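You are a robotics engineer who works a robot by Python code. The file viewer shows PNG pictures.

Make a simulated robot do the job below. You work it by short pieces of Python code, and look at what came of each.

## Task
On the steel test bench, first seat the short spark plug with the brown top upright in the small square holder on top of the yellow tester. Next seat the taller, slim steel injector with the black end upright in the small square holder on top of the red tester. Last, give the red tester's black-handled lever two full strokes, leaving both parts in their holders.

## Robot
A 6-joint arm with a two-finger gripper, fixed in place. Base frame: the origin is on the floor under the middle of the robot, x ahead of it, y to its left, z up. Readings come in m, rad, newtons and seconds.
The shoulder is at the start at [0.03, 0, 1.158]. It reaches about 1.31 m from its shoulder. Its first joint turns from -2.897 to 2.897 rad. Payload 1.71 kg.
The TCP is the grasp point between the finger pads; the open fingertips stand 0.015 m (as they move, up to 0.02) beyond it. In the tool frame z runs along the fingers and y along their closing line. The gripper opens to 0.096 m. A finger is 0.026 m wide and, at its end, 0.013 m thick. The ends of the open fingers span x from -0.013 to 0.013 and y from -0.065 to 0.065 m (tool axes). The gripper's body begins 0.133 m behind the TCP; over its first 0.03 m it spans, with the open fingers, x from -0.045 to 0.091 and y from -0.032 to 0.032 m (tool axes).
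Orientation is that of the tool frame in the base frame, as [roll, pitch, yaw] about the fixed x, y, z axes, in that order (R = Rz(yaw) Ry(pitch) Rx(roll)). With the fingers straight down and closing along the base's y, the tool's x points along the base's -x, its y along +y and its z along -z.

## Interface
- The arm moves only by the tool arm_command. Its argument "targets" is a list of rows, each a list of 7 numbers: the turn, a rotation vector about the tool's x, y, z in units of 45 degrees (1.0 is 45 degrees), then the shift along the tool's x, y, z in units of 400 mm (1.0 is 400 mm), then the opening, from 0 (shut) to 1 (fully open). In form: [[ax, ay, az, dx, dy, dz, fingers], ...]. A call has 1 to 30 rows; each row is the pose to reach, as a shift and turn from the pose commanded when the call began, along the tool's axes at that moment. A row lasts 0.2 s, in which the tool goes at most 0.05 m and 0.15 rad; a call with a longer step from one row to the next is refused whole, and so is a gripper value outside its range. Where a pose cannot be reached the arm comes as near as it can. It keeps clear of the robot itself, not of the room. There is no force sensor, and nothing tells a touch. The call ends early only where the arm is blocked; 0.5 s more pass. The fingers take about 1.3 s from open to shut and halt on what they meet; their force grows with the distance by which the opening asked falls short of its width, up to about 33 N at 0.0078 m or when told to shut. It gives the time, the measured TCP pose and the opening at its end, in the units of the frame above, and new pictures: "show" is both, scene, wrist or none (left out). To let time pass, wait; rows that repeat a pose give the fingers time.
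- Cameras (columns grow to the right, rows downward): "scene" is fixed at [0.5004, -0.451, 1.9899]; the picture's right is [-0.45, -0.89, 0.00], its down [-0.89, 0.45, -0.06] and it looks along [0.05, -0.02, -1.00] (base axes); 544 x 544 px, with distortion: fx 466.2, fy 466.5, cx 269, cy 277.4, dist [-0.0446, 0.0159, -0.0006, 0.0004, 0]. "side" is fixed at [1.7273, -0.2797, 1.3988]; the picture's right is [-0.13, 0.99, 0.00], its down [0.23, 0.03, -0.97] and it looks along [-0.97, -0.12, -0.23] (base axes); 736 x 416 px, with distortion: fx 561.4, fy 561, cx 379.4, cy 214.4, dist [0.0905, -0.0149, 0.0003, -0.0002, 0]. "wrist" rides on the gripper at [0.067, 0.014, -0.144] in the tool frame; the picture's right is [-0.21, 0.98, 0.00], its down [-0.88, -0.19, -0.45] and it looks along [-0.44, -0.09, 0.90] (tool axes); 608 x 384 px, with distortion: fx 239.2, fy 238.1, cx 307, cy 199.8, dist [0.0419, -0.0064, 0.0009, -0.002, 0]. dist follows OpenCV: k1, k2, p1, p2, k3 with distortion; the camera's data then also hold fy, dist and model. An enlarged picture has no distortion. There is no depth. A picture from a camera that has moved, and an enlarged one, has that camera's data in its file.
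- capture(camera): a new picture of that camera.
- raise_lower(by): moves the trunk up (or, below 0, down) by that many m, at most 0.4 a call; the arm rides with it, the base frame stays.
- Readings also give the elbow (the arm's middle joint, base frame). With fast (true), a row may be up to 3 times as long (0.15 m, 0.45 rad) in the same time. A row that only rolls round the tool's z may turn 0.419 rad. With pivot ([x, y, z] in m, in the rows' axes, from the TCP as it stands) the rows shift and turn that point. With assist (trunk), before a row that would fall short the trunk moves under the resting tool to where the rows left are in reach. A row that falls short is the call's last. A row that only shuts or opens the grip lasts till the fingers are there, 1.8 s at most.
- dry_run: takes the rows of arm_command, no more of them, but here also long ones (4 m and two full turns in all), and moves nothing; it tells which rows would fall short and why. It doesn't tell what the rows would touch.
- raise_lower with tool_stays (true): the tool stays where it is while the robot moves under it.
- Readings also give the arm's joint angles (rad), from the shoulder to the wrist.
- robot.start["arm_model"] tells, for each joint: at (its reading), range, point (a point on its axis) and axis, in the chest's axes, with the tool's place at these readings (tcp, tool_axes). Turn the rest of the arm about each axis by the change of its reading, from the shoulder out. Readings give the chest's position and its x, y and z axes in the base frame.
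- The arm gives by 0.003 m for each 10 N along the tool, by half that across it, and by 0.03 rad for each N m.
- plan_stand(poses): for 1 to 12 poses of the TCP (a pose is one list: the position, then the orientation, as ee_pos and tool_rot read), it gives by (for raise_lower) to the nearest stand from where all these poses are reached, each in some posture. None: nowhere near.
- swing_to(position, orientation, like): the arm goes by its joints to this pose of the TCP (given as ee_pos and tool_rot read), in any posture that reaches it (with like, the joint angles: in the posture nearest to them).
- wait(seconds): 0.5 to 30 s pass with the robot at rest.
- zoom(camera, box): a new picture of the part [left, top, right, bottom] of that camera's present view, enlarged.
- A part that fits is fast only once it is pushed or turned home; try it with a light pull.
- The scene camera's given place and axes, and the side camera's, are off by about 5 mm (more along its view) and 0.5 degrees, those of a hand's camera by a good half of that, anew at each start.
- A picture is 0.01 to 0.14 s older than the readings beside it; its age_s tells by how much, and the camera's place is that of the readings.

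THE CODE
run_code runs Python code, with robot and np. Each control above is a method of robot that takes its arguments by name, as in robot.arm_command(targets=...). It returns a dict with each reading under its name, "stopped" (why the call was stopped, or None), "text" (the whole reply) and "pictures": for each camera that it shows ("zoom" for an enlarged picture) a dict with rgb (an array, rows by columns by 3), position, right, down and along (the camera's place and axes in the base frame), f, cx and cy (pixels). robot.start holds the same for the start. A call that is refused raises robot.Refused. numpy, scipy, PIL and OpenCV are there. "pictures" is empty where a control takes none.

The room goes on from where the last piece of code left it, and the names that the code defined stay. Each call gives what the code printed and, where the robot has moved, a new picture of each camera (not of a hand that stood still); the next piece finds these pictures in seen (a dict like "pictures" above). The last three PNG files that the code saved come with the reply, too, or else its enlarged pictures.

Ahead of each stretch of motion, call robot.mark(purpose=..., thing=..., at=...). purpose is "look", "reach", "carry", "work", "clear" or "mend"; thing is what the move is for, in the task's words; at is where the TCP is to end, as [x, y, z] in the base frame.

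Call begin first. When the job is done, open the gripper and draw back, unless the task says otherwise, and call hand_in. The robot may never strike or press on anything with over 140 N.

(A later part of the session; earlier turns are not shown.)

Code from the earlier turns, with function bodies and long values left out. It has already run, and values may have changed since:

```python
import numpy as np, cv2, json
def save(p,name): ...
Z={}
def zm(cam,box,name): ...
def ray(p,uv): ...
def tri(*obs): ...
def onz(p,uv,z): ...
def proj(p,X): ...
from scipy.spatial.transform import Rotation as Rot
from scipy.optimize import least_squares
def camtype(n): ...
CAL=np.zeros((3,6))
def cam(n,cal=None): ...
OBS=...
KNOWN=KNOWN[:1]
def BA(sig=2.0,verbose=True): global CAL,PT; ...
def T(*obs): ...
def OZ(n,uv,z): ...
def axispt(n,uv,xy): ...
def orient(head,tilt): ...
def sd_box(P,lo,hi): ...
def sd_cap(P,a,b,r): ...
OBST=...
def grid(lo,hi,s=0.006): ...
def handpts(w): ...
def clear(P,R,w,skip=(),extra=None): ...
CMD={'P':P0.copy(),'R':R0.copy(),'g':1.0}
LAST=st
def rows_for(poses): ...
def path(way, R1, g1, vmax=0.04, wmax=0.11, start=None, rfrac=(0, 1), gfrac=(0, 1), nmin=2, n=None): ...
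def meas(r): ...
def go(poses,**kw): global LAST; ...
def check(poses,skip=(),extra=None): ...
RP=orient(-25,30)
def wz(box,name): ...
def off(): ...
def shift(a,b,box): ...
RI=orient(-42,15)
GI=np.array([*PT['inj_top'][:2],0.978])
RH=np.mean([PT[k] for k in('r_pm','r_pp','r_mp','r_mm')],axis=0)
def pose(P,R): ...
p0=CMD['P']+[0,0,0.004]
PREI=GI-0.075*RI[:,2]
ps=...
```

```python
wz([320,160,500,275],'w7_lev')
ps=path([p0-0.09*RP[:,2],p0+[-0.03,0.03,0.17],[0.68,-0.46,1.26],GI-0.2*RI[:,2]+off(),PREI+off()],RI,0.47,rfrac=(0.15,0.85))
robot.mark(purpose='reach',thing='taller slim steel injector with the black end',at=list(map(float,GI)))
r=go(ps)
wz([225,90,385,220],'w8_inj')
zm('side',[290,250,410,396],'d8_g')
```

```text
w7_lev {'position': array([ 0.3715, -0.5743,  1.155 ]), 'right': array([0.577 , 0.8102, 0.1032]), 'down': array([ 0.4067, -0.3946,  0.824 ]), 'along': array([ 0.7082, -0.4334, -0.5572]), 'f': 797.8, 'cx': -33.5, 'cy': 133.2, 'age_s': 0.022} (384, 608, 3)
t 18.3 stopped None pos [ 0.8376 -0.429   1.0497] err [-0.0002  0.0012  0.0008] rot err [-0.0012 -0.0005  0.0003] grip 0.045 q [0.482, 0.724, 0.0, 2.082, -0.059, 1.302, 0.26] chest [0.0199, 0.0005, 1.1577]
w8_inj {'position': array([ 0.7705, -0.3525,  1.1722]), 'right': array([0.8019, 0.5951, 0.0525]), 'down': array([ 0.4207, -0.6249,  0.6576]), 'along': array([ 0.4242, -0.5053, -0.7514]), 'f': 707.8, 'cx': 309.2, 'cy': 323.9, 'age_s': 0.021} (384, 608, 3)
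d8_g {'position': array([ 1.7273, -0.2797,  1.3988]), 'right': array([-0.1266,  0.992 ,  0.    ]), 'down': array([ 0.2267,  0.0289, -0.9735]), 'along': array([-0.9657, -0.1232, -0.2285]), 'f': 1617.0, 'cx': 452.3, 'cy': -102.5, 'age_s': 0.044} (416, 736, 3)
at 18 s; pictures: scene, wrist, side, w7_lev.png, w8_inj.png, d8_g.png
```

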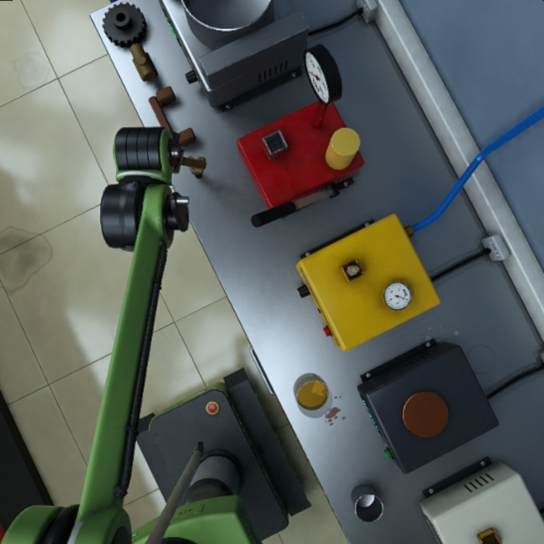

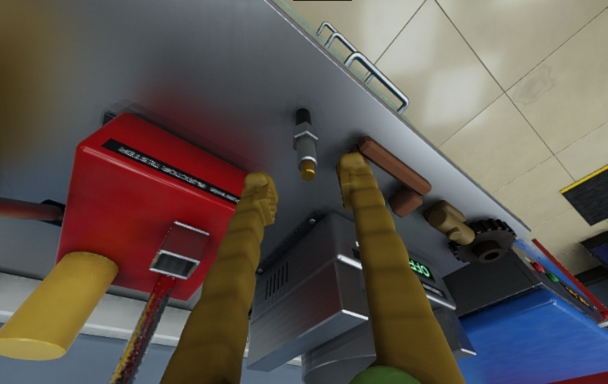

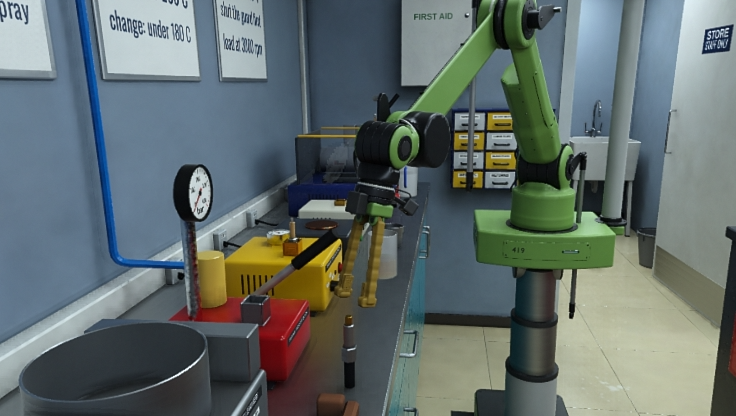

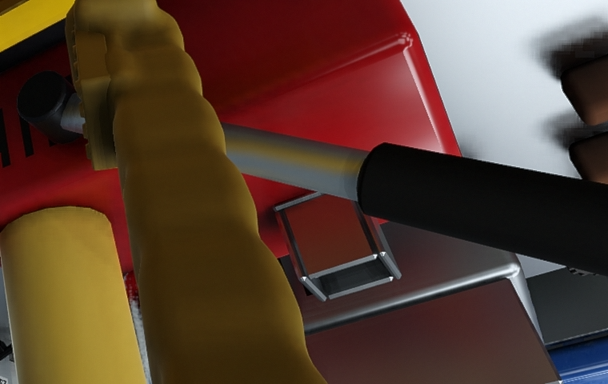

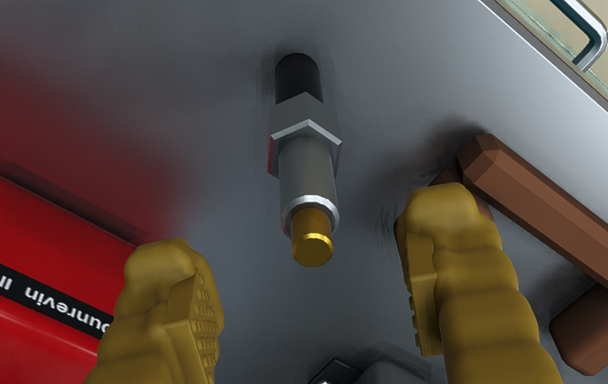

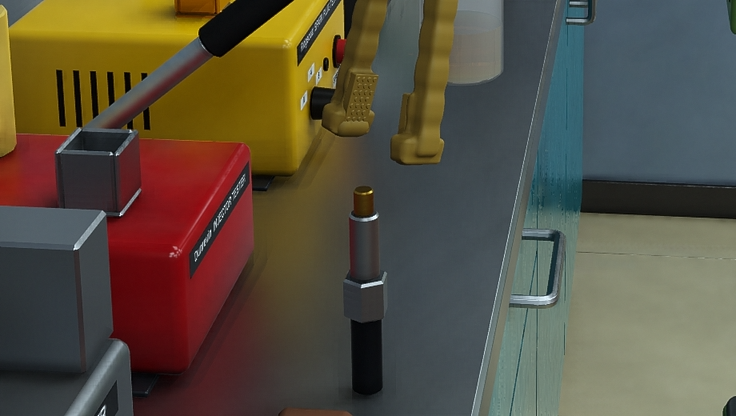

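```python
wz([120,205,240,290],'w8_hr')
print(proj(cam('w8_inj'),PT['inj_top']))
for k in('r_pm','r_pp','r_mp','r_mm'): print(k,proj(cam('w8_hr'),PT[k]))
OBS['inj_top']+=[('w8_inj',(312.5,251)),('d8_g',(363.5,189))]
```

```text
w8_hr {'position': array([ 0.7705, -0.3525,  1.1722]), 'right': array([0.8019, 0.5951, 0.0525]), 'down': array([ 0.4207, -0.6249,  0.6576]), 'along': array([ 0.4242, -0.5053, -0.7514]), 'f': 1085.0, 'cx': 867.1, 'cy': -22.7, 'age_s': 0.021} (384, 608, 3)
[320.4996 252.2558]
r_pm [341.8322 331.9223]
r_pp [397.2007 258.2507]
r_mp [225.3896 206.265 ]
r_mm [180.9853 285.7506]
at 18 s; pictures: w8_hr.png
```

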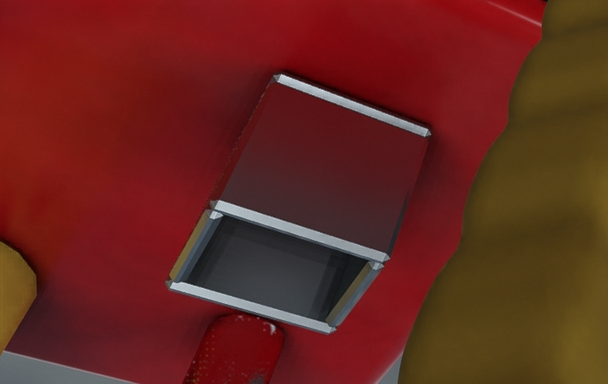

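```python
OBS['r_pm']+=[('w8_hr',(331,333))]
OBS['r_pp']+=[('w8_hr',(390,257))]
OBS['r_mp']+=[('w8_hr',(210,202))]
OBS['r_mm']+=[('w8_hr',(166,285))]
VIEW={}
def cam(n,cal=None,view=None):
    cal=CAL if cal is None else cal; view=VIEW if view is None else view
    p=Z[n]; c=cal[camtype(n)].copy()
    if n[0]=='w': c=c+view.get(n.split('_')[0],0)
    M=np.array([p['right'],p['down'],p['along']],float).T
    U,_,Vt=np.linalg.svd(M); M=U@Vt
    pos=np.array(p['position'],float)+M@c[:3]
    M=M@Rot.from_rotvec(c[3:]).as_matrix()
    return dict(position=pos,right=M[:,0],down=M[:,1],along=M[:,2],f=p['f'],cx=p['cx'],cy=p['cy'])
def BA(sig=1.5):
    global CAL,PT,VIEW
    names=list(OBS); vs=sorted({n.split('_')[0] for k in OBS for n,_ in OBS[k] if n[0]=='w'}); nb=18+6*len(vs)
    x0=np.concatenate([CAL.ravel(),np.zeros(6*len(vs))]+[tri(*[(cam(n),uv) for n,uv in OBS[k]])[0] for k in names])
    pri=np.array([[.004,.004,.007,.007,.007,.007],[.004,.004,.007,.007,.007,.007],[.0025,.0025,.003,.004,.004,.004]]+[[.0008]*3+[.0015]*3]*len(vs))
    def res(x,det=False):
        a=x[:nb].reshape(-1,6); r=list((a/pri).ravel()); C={}; D={}; view=dict(zip(vs,a[3:]))
        for i,k in enumerate(names):
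            X=x[nb+3*i:nb+3+3*i]
            for n,uv in OBS[k]:
                if n not in C: C[n]=cam(n,a[:3],view)
                e=proj(C[n],X)-uv; s=sig if '_top' in k else 2*sig
                r+=list(e/s); D[(k,n)]=e
        for n,uv,X,s in KNOWN:
            e=proj(cam(n,a[:3],view),X)-uv; r+=list(e/s); D[('known',n,uv)]=e
        return D if det else np.array(r)
    s=least_squares(res,x0,x_scale=0.001)
    a=s.x[:nb].reshape(-1,6); CAL=a[:3].copy(); VIEW=dict(zip(vs,a[3:])); sd=np.sqrt(np.diag(np.linalg.inv(s.jac.T@s.jac)))
    PT={k:s.x[nb+3*i:nb+3+3*i] for i,k in enumerate(names)}
    print('cost',s.cost,vs);print(a)
    for i,k in enumerate(names): print(k,PT[k],sd[nb+3*i:nb+3+3*i])
    for k,v in res(s.x,True).items():
        if np.abs(v).max()>3: print(k,v.round(1))
BA()
P8,R8=meas(LAST)
print('inj in tool',R8.T@(PT['inj_top']-P8))
for n in ['d8_g','w8_inj']:
    print(n,[proj(cam(n),P8+R8@np.array([x,y,0.018])).round(1) for x in (0,0.012) for y in(-0.031,0,0.031)])
```

```text
cost 10.134422216835546 ['w0', 'w1', 'w2', 'w4', 'w8']
[[ 0.0026  0.0007 -0.0048 -0.0017  0.0027 -0.0058]
 [ 0.0025 -0.0001  0.0004 -0.0037  0.0027  0.0052]
 [ 0.0006  0.0009  0.0004 -0.0003 -0.0014  0.0006]
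 [-0.      0.0001  0.0003 -0.      0.     -0.0002]
 [-0.0005  0.0004 -0.0008 -0.0006 -0.0004  0.0006]
 [ 0.     -0.0003  0.      0.0002  0.     -0.    ]
 [ 0.0002 -0.0002  0.0002  0.0004 -0.0003 -0.0002]
 [ 0.0004  0.0001  0.0002  0.      0.0005 -0.0001]]
plug_top [ 0.6315 -0.5497  0.9624] [0.0019 0.0016 0.0018]
inj_top [ 0.8488 -0.4407  1.0085] [0.0018 0.0017 0.0018]
lev_end [ 0.6494 -0.5018  1.0976] [0.0019 0.0016 0.0018]
r_pm [ 0.8191 -0.6408  1.0111] [0.0019 0.0018 0.002 ]
r_pp [ 0.8194 -0.6003  1.0113] [0.0019 0.0018 0.0019]
r_mp [ 0.7784 -0.6008  1.0115] [0.0019 0.0018 0.0019]
r_mm [ 0.7787 -0.6398  1.0114] [0.0019 0.0018 0.0019]
y_pm [ 0.4976 -0.659   1.0295] [0.0018 0.0017 0.0019]
y_pp [ 0.4977 -0.6227  1.0298] [0.0018 0.0017 0.0019]
y_mp [ 0.4611 -0.6231  1.0297] [0.0019 0.0017 0.002 ]
y_mm [ 0.4608 -0.6585  1.0292] [0.0019 0.0017 0.0021]
plug_top4 [ 0.477  -0.6419  1.1251] [0.0018 0.0015 0.0019]
('y_pp', 'w0_hy') [3.1 0.4]
('y_mm', 'w4_pl') [-1.9  3.2]
inj in tool [-0.0049 -0.0011  0.0439]
d8_g [array([347.4, 133. ]), array([379.2, 147.6]), array([412.6, 163. ]), array([362.6, 133. ]), array([394.5, 147.6]), array([427.9, 162.8])]
w8_inj [array([192.4, 292.6]), array([313.5, 269. ]), array([438.6, 244.6]), array([178.7, 248.4]), array([303.3, 223.3]), array([432.1, 197.4])]
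at 18 s; pictures: none, as the robot has not moved
```

```python
GI=np.array([*PT['inj_top'][:2],0.979])
r=go(path([GI+off()],RI,0.47,vmax=0.02))
wz([215,100,395,260],'w9_inj')
zm('side',[290,280,410,396],'d9_g')
print(proj(cam('w9_inj'),PT['inj_top']))
```

```text
t 19.6 stopped None pos [ 0.8498 -0.4409  0.9788] err [0.0008 0.001  0.0006] rot err [-0.0012 -0.0005  0.0003] grip 0.045 q [0.485, 0.829, 0.0, 2.169, -0.059, 1.302, 0.255] chest [0.0199, 0.0005, 1.1577]
w9_inj {'position': array([ 0.7822, -0.3622,  1.1013]), 'right': array([0.8014, 0.5956, 0.0544]), 'down': array([ 0.42  , -0.6251,  0.6579]), 'along': array([ 0.4258, -0.5045, -0.751 ]), 'f': 574.1, 'cx': 308.1, 'cy': 239.2, 'age_s': 0.042} (384, 608, 3)
d9_g {'position': array([ 1.7273, -0.2797,  1.3988]), 'right': array([-0.1266,  0.992 ,  0.    ]), 'down': array([ 0.2267,  0.0289, -0.9735]), 'along': array([-0.9657, -0.1232, -0.2285]), 'f': 2038.1, 'cx': 474.1, 'cy': -237.5, 'age_s': 0.032} (416, 736, 3)
[313.2905 302.1505]
at 20 s; pictures: scene, wrist, side, w9_inj.png, d9_g.png
```

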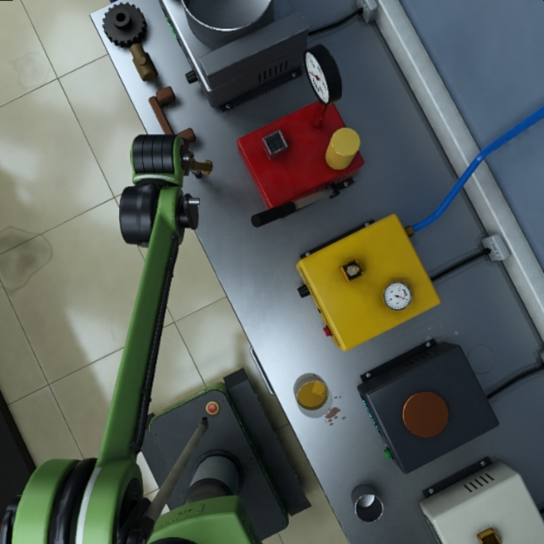

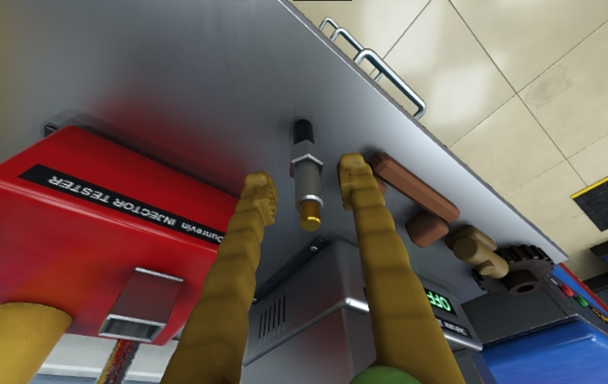

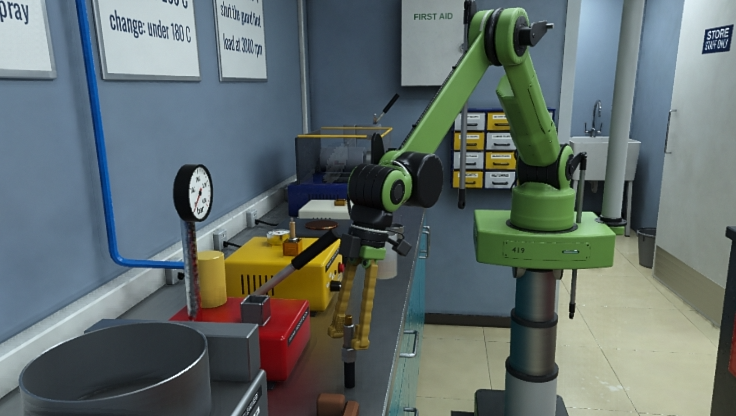

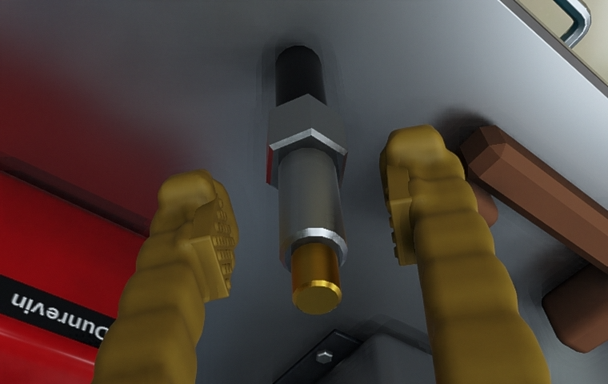

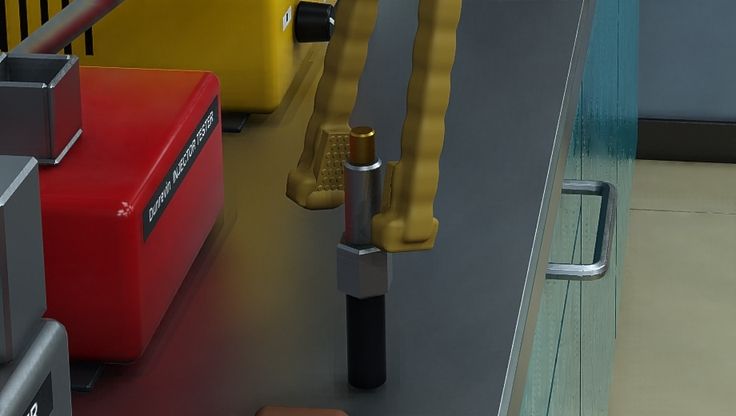

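```python
OBS['inj_top']+=[('w9_inj',(317,300)),('d9_g',(362,130.5))]
r=go([(CMD['P'],CMD['R'],0.0)])
wz([215,100,395,260],'w10_inj')
zm('side',[290,280,410,396],'d10_g')
```

```text
t 20.8 stopped None pos [ 0.8499 -0.4409  0.9792] err [0.0009 0.001  0.001 ] rot err [-0.0013  0.0023 -0.0002] grip 0.0179 q [0.485, 0.829, 0.0, 2.169, -0.059, 1.304, 0.255] chest [0.0199, 0.0005, 1.1577]
w10_inj {'position': array([ 0.7826, -0.3623,  1.1018]), 'right': array([0.8016, 0.5954, 0.0532]), 'down': array([ 0.4211, -0.6256,  0.6567]), 'along': array([ 0.4242, -0.5041, -0.7522]), 'f': 574.1, 'cx': 308.1, 'cy': 239.2, 'age_s': 0.046} (384, 608, 3)
d10_g {'position': array([ 1.7273, -0.2797,  1.3988]), 'right': array([-0.1266,  0.992 ,  0.    ]), 'down': array([ 0.2267,  0.0289, -0.9735]), 'along': array([-0.9657, -0.1232, -0.2285]), 'f': 2038.1, 'cx': 474.1, 'cy': -237.5, 'age_s': 0.036} (416, 736, 3)
at 21 s; pictures: scene, wrist, side, w10_inj.png, d10_g.png
```

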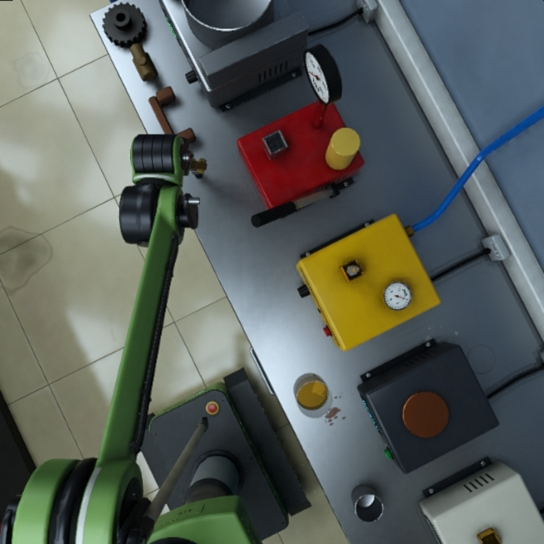

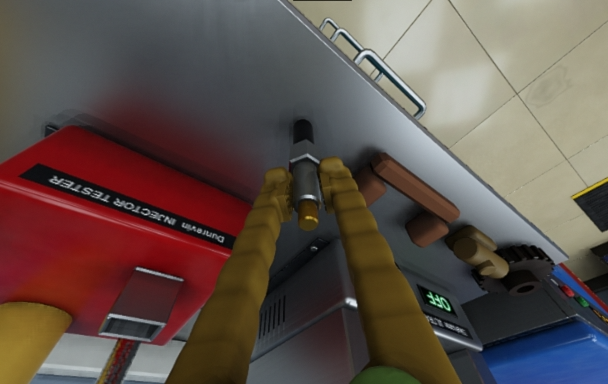

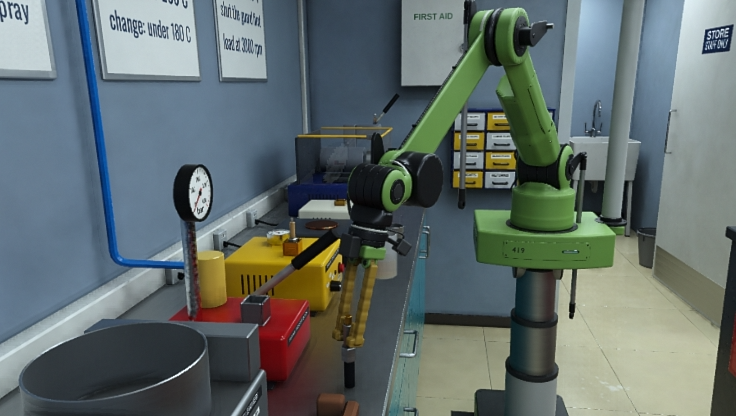

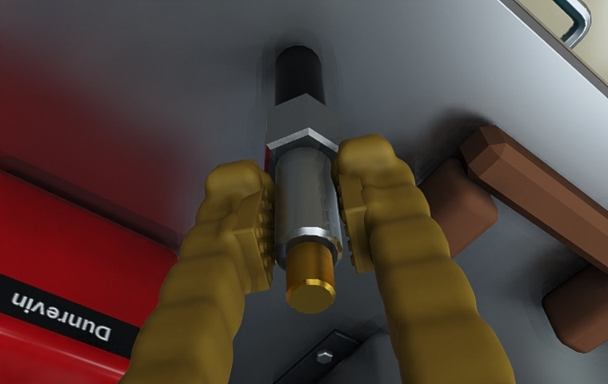

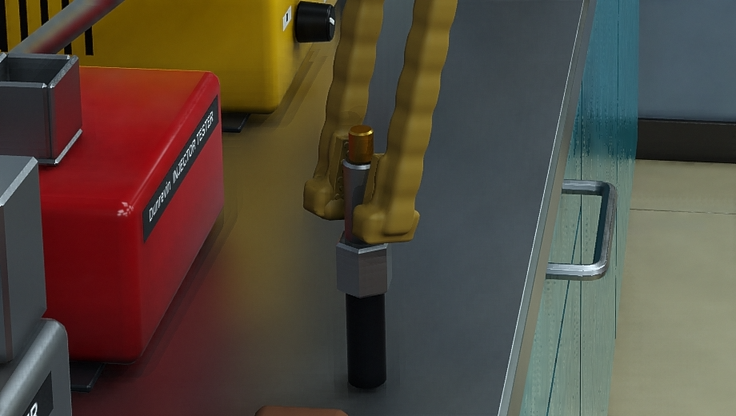

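```python
BA()
P10,R10=meas(LAST)
RH=np.mean([PT[k] for k in('r_pm','r_pp','r_mp','r_mm')],axis=0); print('RH',RH)
inj_top_t=R10.T@(PT['inj_top']-P10); inj_bot_t=R10.T@(PT['inj_top']-[0,0,0.131]-P10)
injpts=np.array([inj_top_t*(1-u)+inj_bot_t*u+R10.T@np.array([0.011*np.cos(a),0.011*np.sin(a),0]) for u in np.linspace(0,1,14) for a in np.linspace(0,6.28,8)])
goal=RH+[0,0,0.012]-R10@inj_bot_t+off()
p0=CMD['P'].copy()
ps=path([p0+[0,0,0.12],p0+[-0.01,-0.03,0.21],goal+[0.0,0.01,0.055],goal],RI,0.0,vmax=0.034)
cl=[clear(p,r_,0.02,skip=('bench','inj'),extra=injpts)[0] for p,r_,g in ps]; print(cl)
dr=robot.dry_run(targets=rows_for(ps))['text'];print(dr)
if min(cl)[0]>0.01 and 'every row' in dr:
    robot.mark(purpose='carry',thing='taller slim steel injector with the black end',at=[float(goal[0]),float(goal[1]),1.073])
    r=go(ps)
    wz([215,70,395,250],'w11_inj')
    zm('side',[200,220,320,335],'d11_g')
    zm('scene',[230,85,320,175],'s11_g')
```

```text
cost 10.551833848560845 ['w0', 'w1', 'w2', 'w4', 'w8', 'w9']
[[ 0.0026  0.0006 -0.0051 -0.0016  0.0027 -0.0061]
 [ 0.0029  0.0003 -0.0003 -0.0034  0.0024  0.0052]
 [ 0.0005  0.001   0.0005 -0.0001 -0.0012  0.0004]
 [-0.      0.0001  0.0002 -0.     -0.     -0.0002]
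 [-0.0004  0.0003 -0.0007 -0.0005 -0.0003  0.0006]
 [ 0.0001 -0.0004  0.      0.0002  0.0001 -0.    ]
 [ 0.0002 -0.0002  0.0003  0.0004 -0.0003 -0.0002]
 [ 0.0006 -0.      0.0002  0.0001  0.0007 -0.0001]
 [-0.0004  0.0003 -0.     -0.0001 -0.0002  0.    ]]
plug_top [ 0.6317 -0.5498  0.9623] [0.0018 0.0016 0.0018]
inj_top [ 0.8492 -0.4405  1.0083] [0.0017 0.0016 0.0018]
lev_end [ 0.6496 -0.5018  1.0975] [0.0018 0.0016 0.0018]
r_pm [ 0.8195 -0.6408  1.011 ] [0.0018 0.0018 0.0019]
r_pp [ 0.8197 -0.6003  1.0112] [0.0018 0.0018 0.0019]
r_mp [ 0.7787 -0.6008  1.0113] [0.0018 0.0018 0.0019]
r_mm [ 0.779  -0.6399  1.0112] [0.0018 0.0018 0.0019]
y_pm [ 0.4978 -0.6591  1.0294] [0.0018 0.0017 0.0019]
y_pp [ 0.4979 -0.6228  1.0298] [0.0018 0.0017 0.0019]
y_mp [ 0.4612 -0.6232  1.0296] [0.0019 0.0017 0.002 ]
y_mm [ 0.461  -0.6586  1.0291] [0.0019 0.0017 0.0021]
plug_top4 [ 0.4771 -0.642   1.125 ] [0.0018 0.0015 0.0018]
('y_pp', 'w0_hy') [3.  0.4]
('y_mm', 'w4_pl') [-1.8  3.3]
RH [ 0.7992 -0.6205  1.0112]
[(0.041, 'brown'), (0.041, 'brown'), (0.042, 'brown'), (0.057, 'brown'), (0.082, 'brown'), (0.08, 'rbox'), (0.082, 'rbox'), (0.077, 'rhold'), (0.059, 'rhold'), (0.045, 'rhold'), (0.032, 'rhold'), (0.018, 'rhold'), (0.013, 'rhold')]
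every row is in reach
t 23.9 stopped None pos [ 0.7989 -0.6215  1.1259] err [-0.0002  0.0003  0.0019] rot err [-0.0013  0.0023 -0.0002] grip 0.0179 q [0.691, 0.812, 0.0, 1.838, -0.003, 1.297, 0.044] chest [0.0199, 0.0004, 1.1577]
w11_inj {'position': array([ 0.7322, -0.5433,  1.2464]), 'right': array([0.8021, 0.595 , 0.0519]), 'down': array([ 0.4217, -0.6256,  0.6563]), 'along': array([ 0.423 , -0.5045, -0.7526]), 'f': 512.1, 'cx': 307.7, 'cy': 276.1, 'age_s': 0.039} (384, 608, 3)
d11_g {'position': array([ 1.7273, -0.2797,  1.3988]), 'right': array([-0.1266,  0.992 ,  0.    ]), 'down': array([ 0.2267,  0.0289, -0.9735]), 'along': array([-0.9657, -0.1232, -0.2285]), 'f': 2039.5, 'cx': 798.1, 'cy': -20.3, 'age_s': 0.03} (416, 736, 3)
s11_g {'position': array([ 0.5004, -0.451 ,  1.9899]), 'right': array([-0.4498, -0.8931,  0.    ]), 'down': array([-0.8918,  0.4491, -0.0552]), 'along': array([ 0.0493, -0.0248, -0.9985]), 'f': 2782.6, 'cx': 235.8, 'cy': 1155.6, 'age_s': 0.033} (544, 544, 3)
at 24 s; pictures: scene, wrist, side, w11_inj.png, d11_g.png, s11_g.png
```

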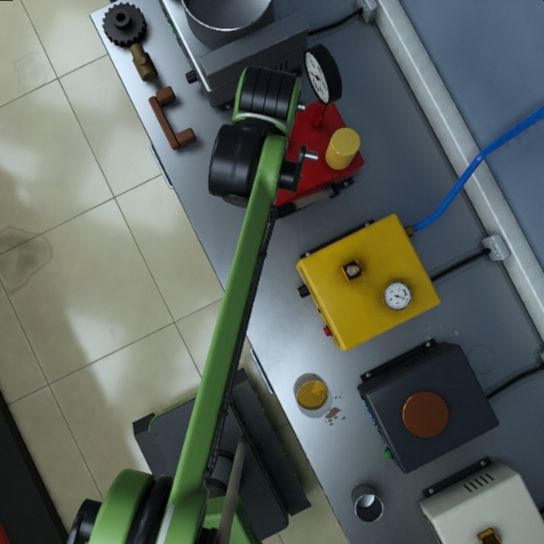

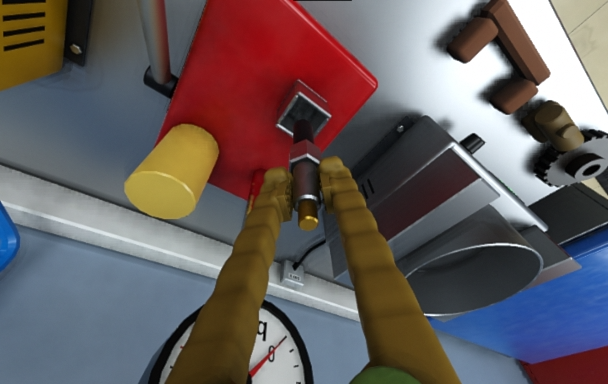

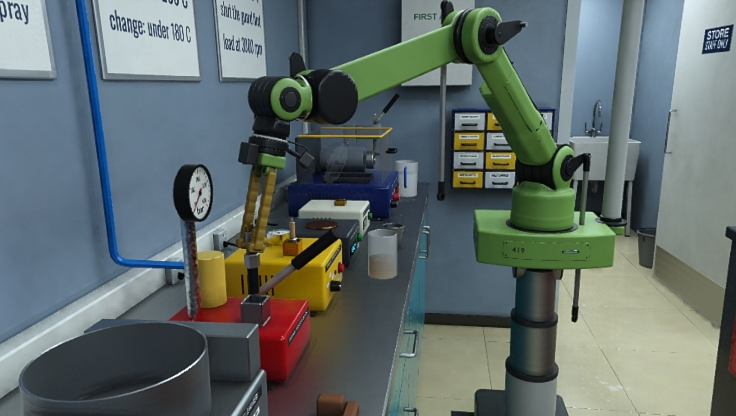

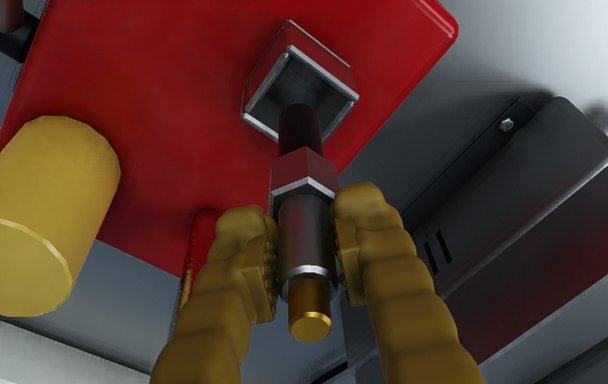

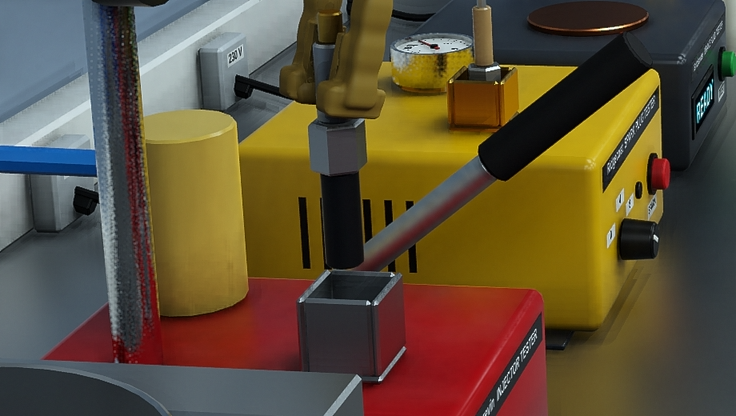

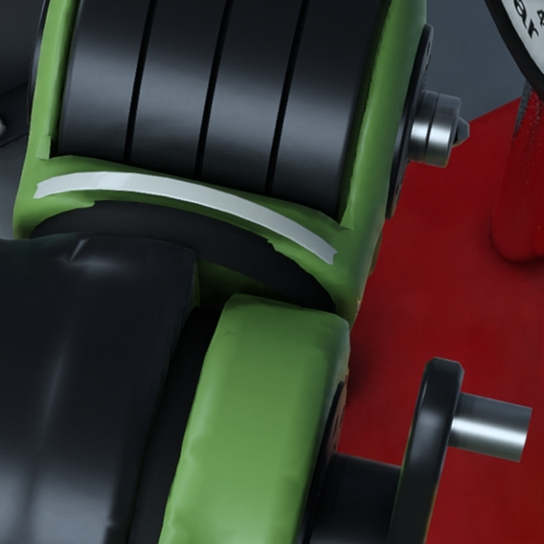

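```python
OBS['r_mm']+=[('w11_inj',(241,116))]
OBS['r_mp']+=[('w11_inj',(290,45))]
OBS['r_pp']+=[('w11_inj',(359,97))]
OBS['inj_top11']=[('w11_inj',(310.5,329)),('d11_g',(329,13))]
OBS['inj_foot11']=[('w11_inj',(299,119)),('d11_g',(345,262))]
BA()
RH=np.mean([PT[k] for k in('r_pm','r_pp','r_mp','r_mm')],axis=0); print('RH',RH)
P11,R11=meas(LAST); print('pred',P11+R11@inj_top_t,P11+R11@inj_bot_t)
print(shift('w10_inj','w9_inj',(280,45,325,95)))
wz([215,100,395,260],'w11_b'); print('in-hand shift',shift('w10_inj','w11_b',(285,240,338,318)),shift('w10_inj','w11_b',(268,110,340,160)))
```

```text
cost 12.307679633084778 ['w0', 'w1', 'w11', 'w2', 'w4', 'w8', 'w9']
[[ 0.0024  0.0004 -0.005  -0.0014  0.0023 -0.0064]
 [ 0.0034  0.0007  0.0013 -0.003   0.002   0.0051]
 [ 0.0012  0.0016  0.0006 -0.0005 -0.0012  0.0003]
 [-0.0001  0.0001  0.0002  0.     -0.0002 -0.0002]
 [-0.0003  0.0003 -0.0007 -0.0005 -0.0002  0.0006]
 [-0.0004  0.0007  0.0001 -0.0005 -0.0003 -0.0001]
 [ 0.0003 -0.0004  0.      0.0002  0.0001 -0.    ]
 [ 0.0004 -0.0004  0.0002  0.0005 -0.0001 -0.0002]
 [ 0.0006 -0.0003  0.0002  0.0003  0.0006 -0.    ]
 [-0.0004  0.0001 -0.     -0.0001 -0.0002  0.    ]]
plug_top [ 0.6324 -0.5493  0.963 ] [0.0017 0.0015 0.0017]
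inj_top [ 0.8497 -0.4402  1.009 ] [0.0017 0.0016 0.0017]
lev_end [ 0.6503 -0.5014  1.0979] [0.0018 0.0015 0.0018]
r_pm [ 0.8201 -0.6402  1.0116] [0.0017 0.0017 0.0019]
r_pp [ 0.8202 -0.5997  1.0118] [0.0017 0.0017 0.0019]
r_mp [ 0.7794 -0.6001  1.012 ] [0.0017 0.0017 0.0019]
r_mm [ 0.7796 -0.6392  1.0118] [0.0017 0.0017 0.0019]
y_pm [ 0.4985 -0.6586  1.03  ] [0.0017 0.0016 0.0019]
y_pp [ 0.4986 -0.6223  1.0303] [0.0017 0.0016 0.0018]
y_mp [ 0.462  -0.6227  1.0301] [0.0017 0.0016 0.002 ]
y_mm [ 0.4618 -0.6581  1.0297] [0.0017 0.0016 0.002 ]
plug_top4 [ 0.4779 -0.6416  1.1255] [0.0017 0.0014 0.0018]
inj_top11 [ 0.799  -0.623   1.1531] [0.0017 0.0016 0.0018]
inj_foot11 [ 0.7997 -0.6213  1.0243] [0.0021 0.002  0.0024]
('y_mm', 'w4_pl') [-1.7  3.2]
RH [ 0.7998 -0.6198  1.0118]
pred [ 0.7982 -0.6211  1.155 ] [ 0.7982 -0.6211  1.024 ]
(np.float32(0.41), np.float32(-0.0), 0.983)
w11_b {'position': array([ 0.7322, -0.5433,  1.2464]), 'right': array([0.8021, 0.595 , 0.0519]), 'down': array([ 0.4217, -0.6256,  0.6563]), 'along': array([ 0.423 , -0.5045, -0.7526]), 'f': 574.1, 'cx': 308.1, 'cy': 239.2, 'age_s': 0.039} (384, 608, 3)
in-hand shift (np.float32(0.14), np.float32(0.13), 0.607) (np.float32(0.03), np.float32(0.1), 0.951)
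at 24 s; pictures: w11_b.png
```

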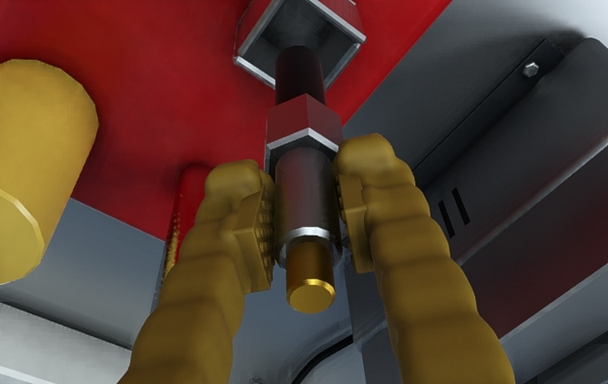

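```python
p0=CMD['P'].copy(); d=np.array([0.0006,0.0024,0])
RI2=Rot.from_rotvec([-0.009,0.005,0]).as_matrix()@RI
ps=path([p0+d+[0,0,-0.004],p0+d+[0,0,-0.01],p0+d+[0,0,-0.055]],RI2,0.0,vmax=0.01,rfrac=(0,0.4))
r=go(ps)
wz([215,100,395,260],'w12_inj')
zm('side',[200,220,320,335],'d12_g')
print('in-hand shift',shift('w11_b','w12_inj',(285,240,338,318)))
```

```text
t 25.7 stopped None pos [ 0.7979 -0.6166  1.0735] err [-0.0018  0.0028  0.0045] rot err [-0.0027 -0.0028 -0.0003] grip 0.0179 q [0.684, 0.841, 0.0, 1.93, -0.014, 1.293, 0.051] chest [0.0196, 0.0007, 1.1578]
w12_inj {'position': array([ 0.7327, -0.5374,  1.195 ]), 'right': array([0.8027, 0.5947, 0.0442]), 'down': array([ 0.422 , -0.6189,  0.6624]), 'along': array([ 0.4213, -0.5131, -0.7478]), 'f': 574.1, 'cx': 308.1, 'cy': 239.2, 'age_s': 0.029} (384, 608, 3)
d12_g {'position': array([ 1.7273, -0.2797,  1.3988]), 'right': array([-0.1266,  0.992 ,  0.    ]), 'down': array([ 0.2267,  0.0289, -0.9735]), 'along': array([-0.9657, -0.1232, -0.2285]), 'f': 2039.5, 'cx': 798.1, 'cy': -20.3, 'age_s': 0.019} (416, 736, 3)
in-hand shift (np.float32(0.32), np.float32(0.62), 0.981)
at 26 s; pictures: scene, wrist, side, w12_inj.png, d12_g.png
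```

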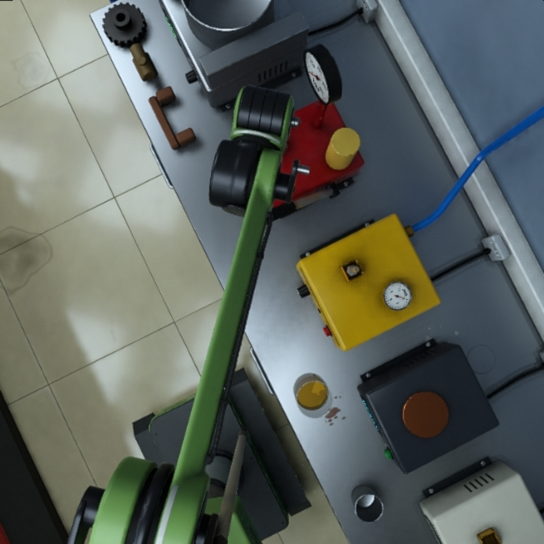

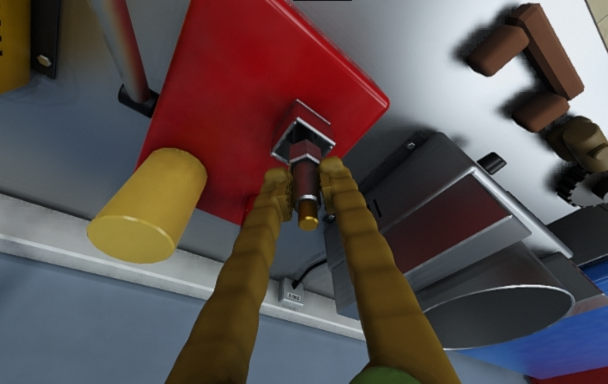

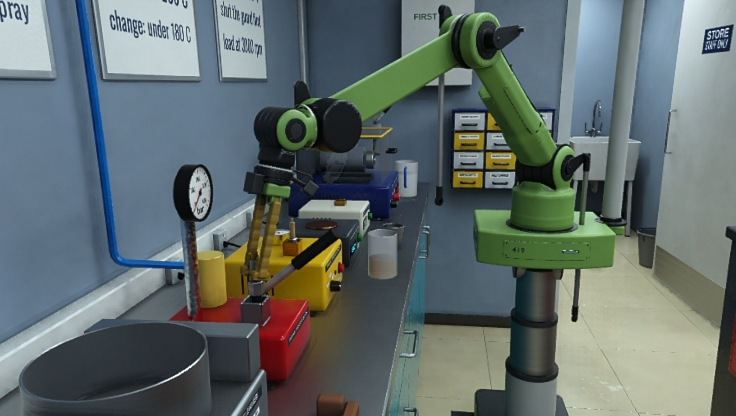

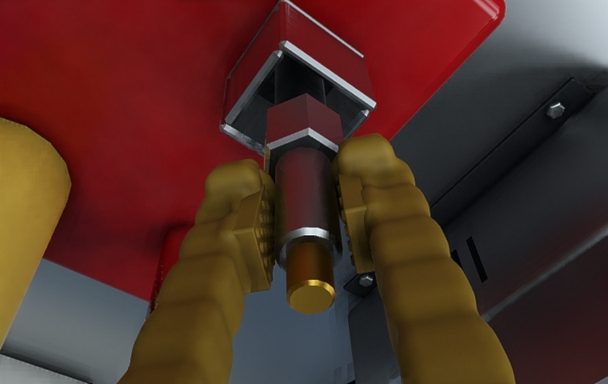

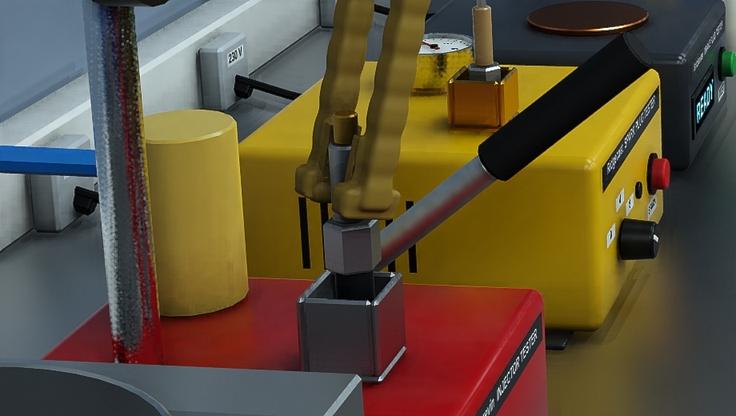

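```python
print('top',T(('w12_inj',(311,299)),('d12_g',(345,114))))
p0=CMD['P']+[0,0,0.0022]
robot.mark(purpose='clear',thing='taller slim steel injector with the black end',at=list(map(float,p0)))
r=go([(p0,RI2,0.0),(p0,RI2,0.52)])
wz([215,100,395,260],'w13_inj')
zm('side',[200,220,320,335],'d13_g')
wz([60,0,220,130],'w13_hub')
```

```text
top (array([ 0.7994, -0.6177,  1.102 ]), [0.0002, 0.0002])
t 26.8 stopped None pos [ 0.7977 -0.6183  1.0725] err [-0.002   0.0011  0.0013] rot err [-0.0027 -0.0028 -0.0003] grip 0.0495 q [0.684, 0.841, 0.0, 1.93, -0.014, 1.293, 0.051] chest [0.0199, 0.0004, 1.1577]
w13_inj {'position': array([ 0.7318, -0.5388,  1.1947]), 'right': array([0.8026, 0.595 , 0.044 ]), 'down': array([ 0.4226, -0.619 ,  0.662 ]), 'along': array([ 0.4211, -0.5128, -0.7482]), 'f': 574.1, 'cx': 308.1, 'cy': 239.2, 'age_s': 0.033} (384, 608, 3)
d13_g {'position': array([ 1.7273, -0.2797,  1.3988]), 'right': array([-0.1266,  0.992 ,  0.    ]), 'down': array([ 0.2267,  0.0289, -0.9735]), 'along': array([-0.9657, -0.1232, -0.2285]), 'f': 2039.5, 'cx': 798.1, 'cy': -20.3, 'age_s': 0.023} (416, 736, 3)
w13_hub {'position': array([ 0.7318, -0.5388,  1.1947]), 'right': array([0.8026, 0.595 , 0.044 ]), 'down': array([ 0.4226, -0.619 ,  0.662 ]), 'along': array([ 0.4211, -0.5128, -0.7482]), 'f': 719.6, 'cx': 786.7, 'cy': 587.2, 'age_s': 0.033} (384, 608, 3)
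at 27 s; pictures: scene, wrist, side, w13_inj.png, d13_g.png, w13_hub.png
```

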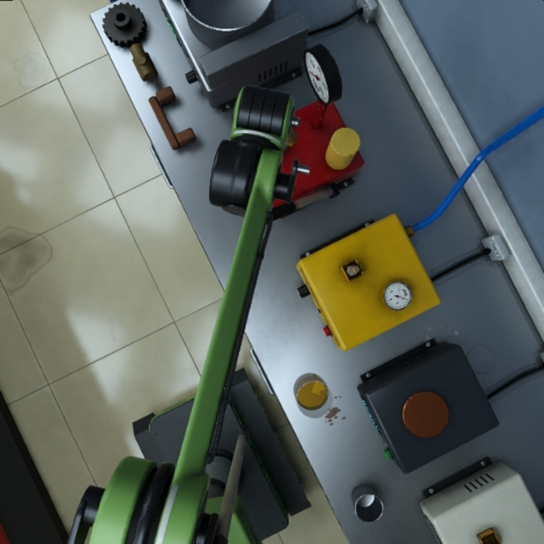

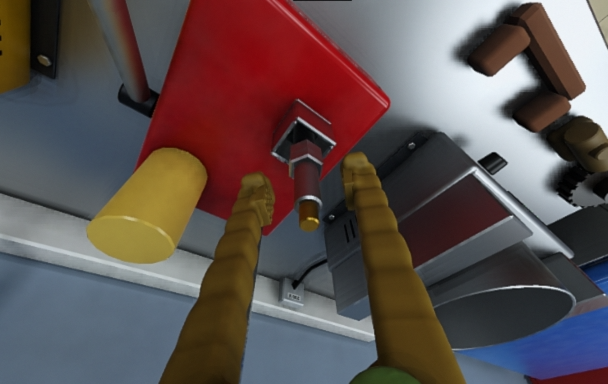

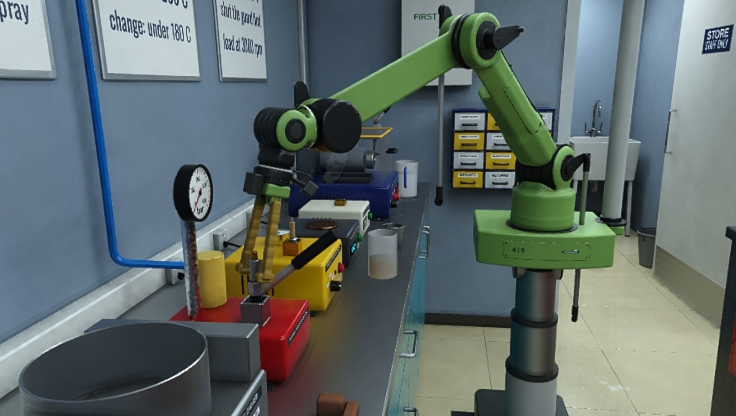

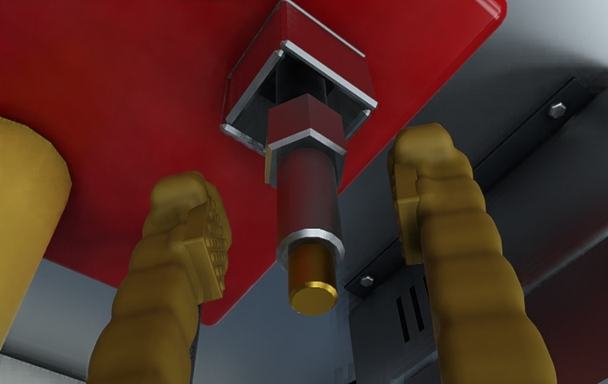

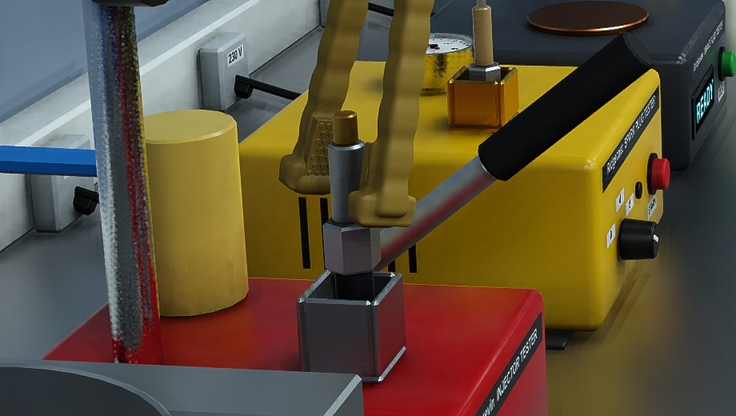

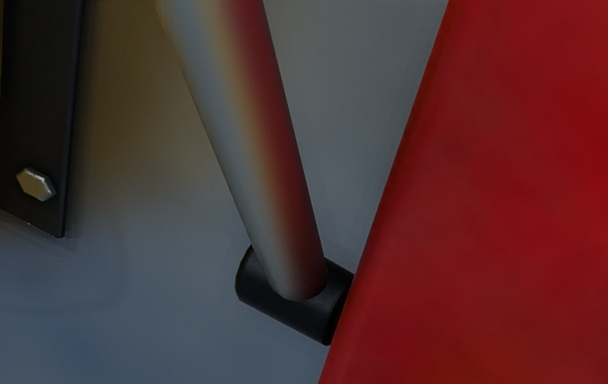

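```python
print('inj top',T(('w13_inj',(314,301.5)),('d13_g',(345,113.5))))
hubf,e=T(('w1_lev',(118,88)),('w7_lev',(40,99)),('s_lev',(407,232)),('w13_hub',(246,274))); print('hub outer face',hubf,e)
LO=[('w13_hub',(214,20)),('w13_hub',(286,245)),('s_lev',(228,274)),('s_lev',(380,216)),('d11_g',(385,246)),('d11_g',(485,168)),('w7_lev',(235,147)),('w7_lev',(355,175)),('w1_lev',(240,160)),('w1_lev',(290,190)),('w0_pl',(160,187)),('w0_pl',(205,221))]
def lres(x):
    a=np.array([x[0],hubf[1],x[1]]); b=np.array([x[2],PT['lev_end'][1],x[3]]); u=(b-a)/np.linalg.norm(b-a); out=[]
    for n,uv in LO:
        o,d=ray(cam(n),uv); nn=np.cross(u,d); out.append((o-a)@nn/np.linalg.norm(nn))
    return np.r_[out,3*(b-PT['lev_end'])]
s=least_squares(lres,[0.66,0.94,0.65,1.097]); print(s.x,s.fun)
HUB=np.array([s.x[0],hubf[1],(s.x[1]+hubf[2])/2]); LEND=np.array([s.x[2],PT['lev_end'][1],s.x[3]])
v=LEND-HUB; print(HUB,LEND,np.linalg.norm(v),np.degrees(np.arctan2(v[2],v[1])))
print(OZ('s_lev',(160,330),0.879),OZ('s_lev',(493,172),0.879))
```

```text
inj top (array([ 0.7989, -0.6182,  1.1024]), [0.0002, 0.0002])
hub outer face [ 0.6481 -0.7     0.9421] [0.002, 0.0012, 0.0014, 0.0027]
[0.6616 0.94   0.6504 1.0979] [ 0.0002 -0.     -0.0005  0.0004 -0.0006 -0.0003  0.0005 -0.0002 -0.0002
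  0.0002 -0.0005 -0.0007  0.0001  0.      0.    ]
[ 0.6616 -0.7     0.941 ] [ 0.6504 -0.5014  1.0979] 0.25333267569409046 38.30461258615173
[ 0.6686 -0.571   0.879 ] [ 0.6658 -0.7695  0.879 ]
at 27 s; pictures: none, as the robot has not moved
```

```python
OBST['inj']=lambda P:sd_cap(P,[0.799,-0.6185,0.98],[0.799,-0.6185,1.095],0.011)
u=v/np.linalg.norm(v); yt=np.array([1.,0,0])-u[0]*u; yt/=np.linalg.norm(yt)
nrm=np.cross(u,yt)  # points down, across the handle
b=np.radians(26); zt=np.cos(b)*nrm-np.sin(b)*u
RL=np.array([np.cross(yt,zt),yt,zt]).T; print(RL)
GL=HUB+0.22*u+0.003*zt; print(GL)
def arc(a,G_=None,R_=None):
    Q=Rot.from_rotvec([-np.radians(a),0,0]).as_matrix()
    return HUB+Q@((GL if G_ is None else G_)-HUB),Q@(RL if R_ is None else R_)
for a in (0,10,20,30,40,45): p,R=arc(a); print(a,p,clear(p,R,0.027,skip=('lever',)))
print(robot.plan_stand(poses=[pose(*arc(a)) for a in (0,20,45)])['text'])
p0=CMD['P'].copy()
ps=path([p0-0.13*RI2[:,2],p0+[-0.05,0.04,0.15],GL-0.15*zt,GL-0.10*zt,GL],RL,0.55,vmax=0.028,rfrac=(0.2,0.8))
for p,r_,g in ps: print(p,clear(p,r_,g*0.096)[:2])
print(robot.dry_run(targets=rows_for(ps+[(*arc(a),0.5) for a in (10,20,30,40)]))['text'])
```

```text
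[[-0.0398  0.999   0.0194]
 [ 0.9763  0.0348  0.2134]
 [ 0.2126  0.0275 -0.9768]]
[ 0.6519 -0.5269  1.0743]
0 [ 0.6519 -0.5269  1.0743] [(0.087, 'rbox'), (0.09, 'ybox'), (0.105, 'gauge')]
10 [ 0.6519 -0.5064  1.0423] [(0.064, 'rbox'), (0.08, 'ybox'), (0.124, 'rhold')]
20 [ 0.6519 -0.4918  1.0071] [(0.048, 'rbox'), (0.081, 'ybox'), (0.109, 'bench')]
30 [ 0.6519 -0.4835  0.9699] [(0.048, 'rbox'), (0.071, 'bench'), (0.084, 'ybox')]
40 [ 0.6519 -0.4818  0.9319] [(0.032, 'bench'), (0.048, 'rbox'), (0.083, 'ybox')]
45 [ 0.6519 -0.4834  0.9129] [(0.013, 'bench'), (0.045, 'rbox'), (0.082, 'ybox')]
by: 0.0
[ 0.7992 -0.6189  1.0738] [(0.012, 'inj'), (0.034, 'gauge')]
[ 0.7976 -0.6174  1.0815] [(0.013, 'inj'), (0.035, 'gauge')]
[ 0.7948 -0.6149  1.0943] [(0.015, 'inj'), (0.038, 'gauge')]
[ 0.7904 -0.6111  1.112 ] [(0.017, 'inj'), (0.042, 'gauge')]
[ 0.7837 -0.6061  1.1334] [(0.024, 'inj'), (0.047, 'gauge')]
[ 0.7749 -0.6003  1.1541] [(0.039, 'inj'), (0.055, 'gauge')]
[ 0.7629 -0.5939  1.173 ] [(0.057, 'inj'), (0.067, 'gauge')]
[ 0.747  -0.5866  1.1884] [(0.075, 'inj'), (0.085, 'gauge')]
[ 0.7274 -0.5788  1.1981] [(0.091, 'inj'), (0.104, 'gauge')]
[ 0.7059 -0.5706  1.2004] [(0.093, 'lever'), (0.101, 'inj')]
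[ 0.6851 -0.5624  1.1942] [(0.079, 'lever'), (0.108, 'inj')]
[ 0.6687 -0.5545  1.1799] [(0.062, 'lever'), (0.111, 'inj')]
[ 0.6586 -0.5476  1.1602] [(0.044, 'lever'), (0.11, 'gauge')]
[ 0.6536 -0.5415  1.1382] [(0.027, 'lever'), (0.104, 'gauge')]
[ 0.6518 -0.5362  1.116 ] [(0.015, 'lever'), (0.105, 'gauge')]
[ 0.6516 -0.5321  1.0978] [(0.013, 'lever'), (0.095, 'ybox')]
[ 0.6517 -0.5292  1.0848] [(0.011, 'lever'), (0.085, 'ybox')]
[ 0.6518 -0.5275  1.077 ] [(0.01, 'lever'), (0.08, 'ybox')]
[ 0.6519 -0.5269  1.0743] [(0.01, 'lever'), (0.078, 'ybox')]
every row is in reach
at 27 s; pictures: scene, wrist, side
```

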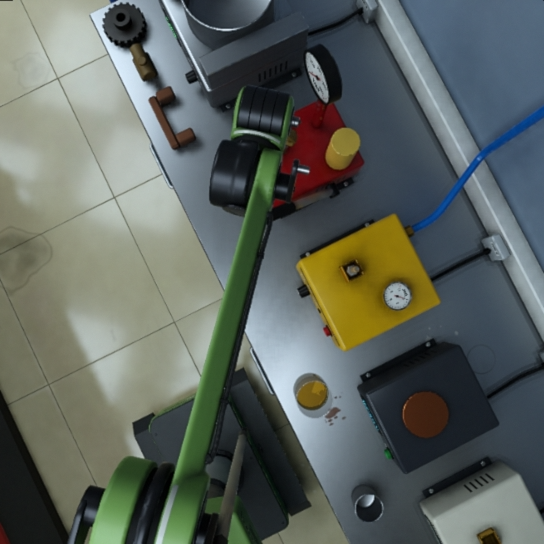

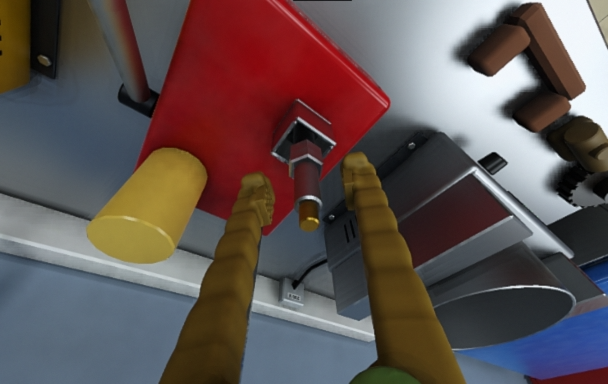

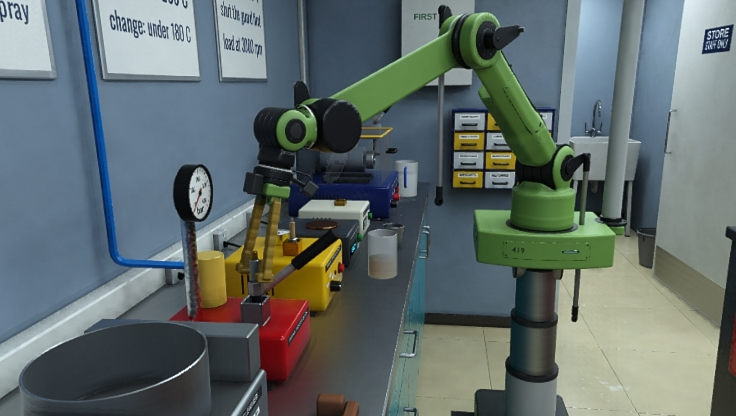

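```python
OFF=np.array([0.0007,-0.001,-0.0012])
ps=path([p0-0.13*RI2[:,2],p0+[-0.05,0.04,0.15],GL+OFF-0.15*zt,GL+OFF-0.10*zt,GL+OFF],RL,0.56,vmax=0.028,rfrac=(0.2,0.8))
robot.mark(purpose='reach',thing="red tester's black-handled lever",at=list(map(float,GL)))
r=go(ps)
wz([190,80,420,260],'w14_lev')
zm('side',[160,150,400,330],'d14_g')
```

```text
t 31.0 stopped None pos [ 0.6528 -0.5261  1.0732] err [0.0002 0.0018 0.0001] rot err [-0.0011 -0.0025  0.0029] grip 0.0524 q [0.771, 0.698, 0.0, 2.046, 0.18, 1.693, 0.768] chest [0.0198, 0.0004, 1.1577]
w14_lev {'position': array([ 0.6585, -0.4908,  1.228 ]), 'right': array([ 0.9864, -0.1633, -0.0153]), 'down': array([-0.1549, -0.9578,  0.242 ]), 'along': array([-0.0542, -0.2364, -0.9702]), 'f': 511.4, 'cx': 307.4, 'cy': 254.9, 'age_s': 0.047} (384, 608, 3)
d14_g {'position': array([ 1.7273, -0.2797,  1.3988]), 'right': array([-0.1266,  0.992 ,  0.    ]), 'down': array([ 0.2267,  0.0289, -0.9735]), 'along': array([-0.9657, -0.1232, -0.2285]), 'f': 1300.0, 'cx': 594.7, 'cy': 149.0, 'age_s': 0.037} (416, 736, 3)
at 31 s; pictures: scene, wrist, side, w14_lev.png, d14_g.png
```

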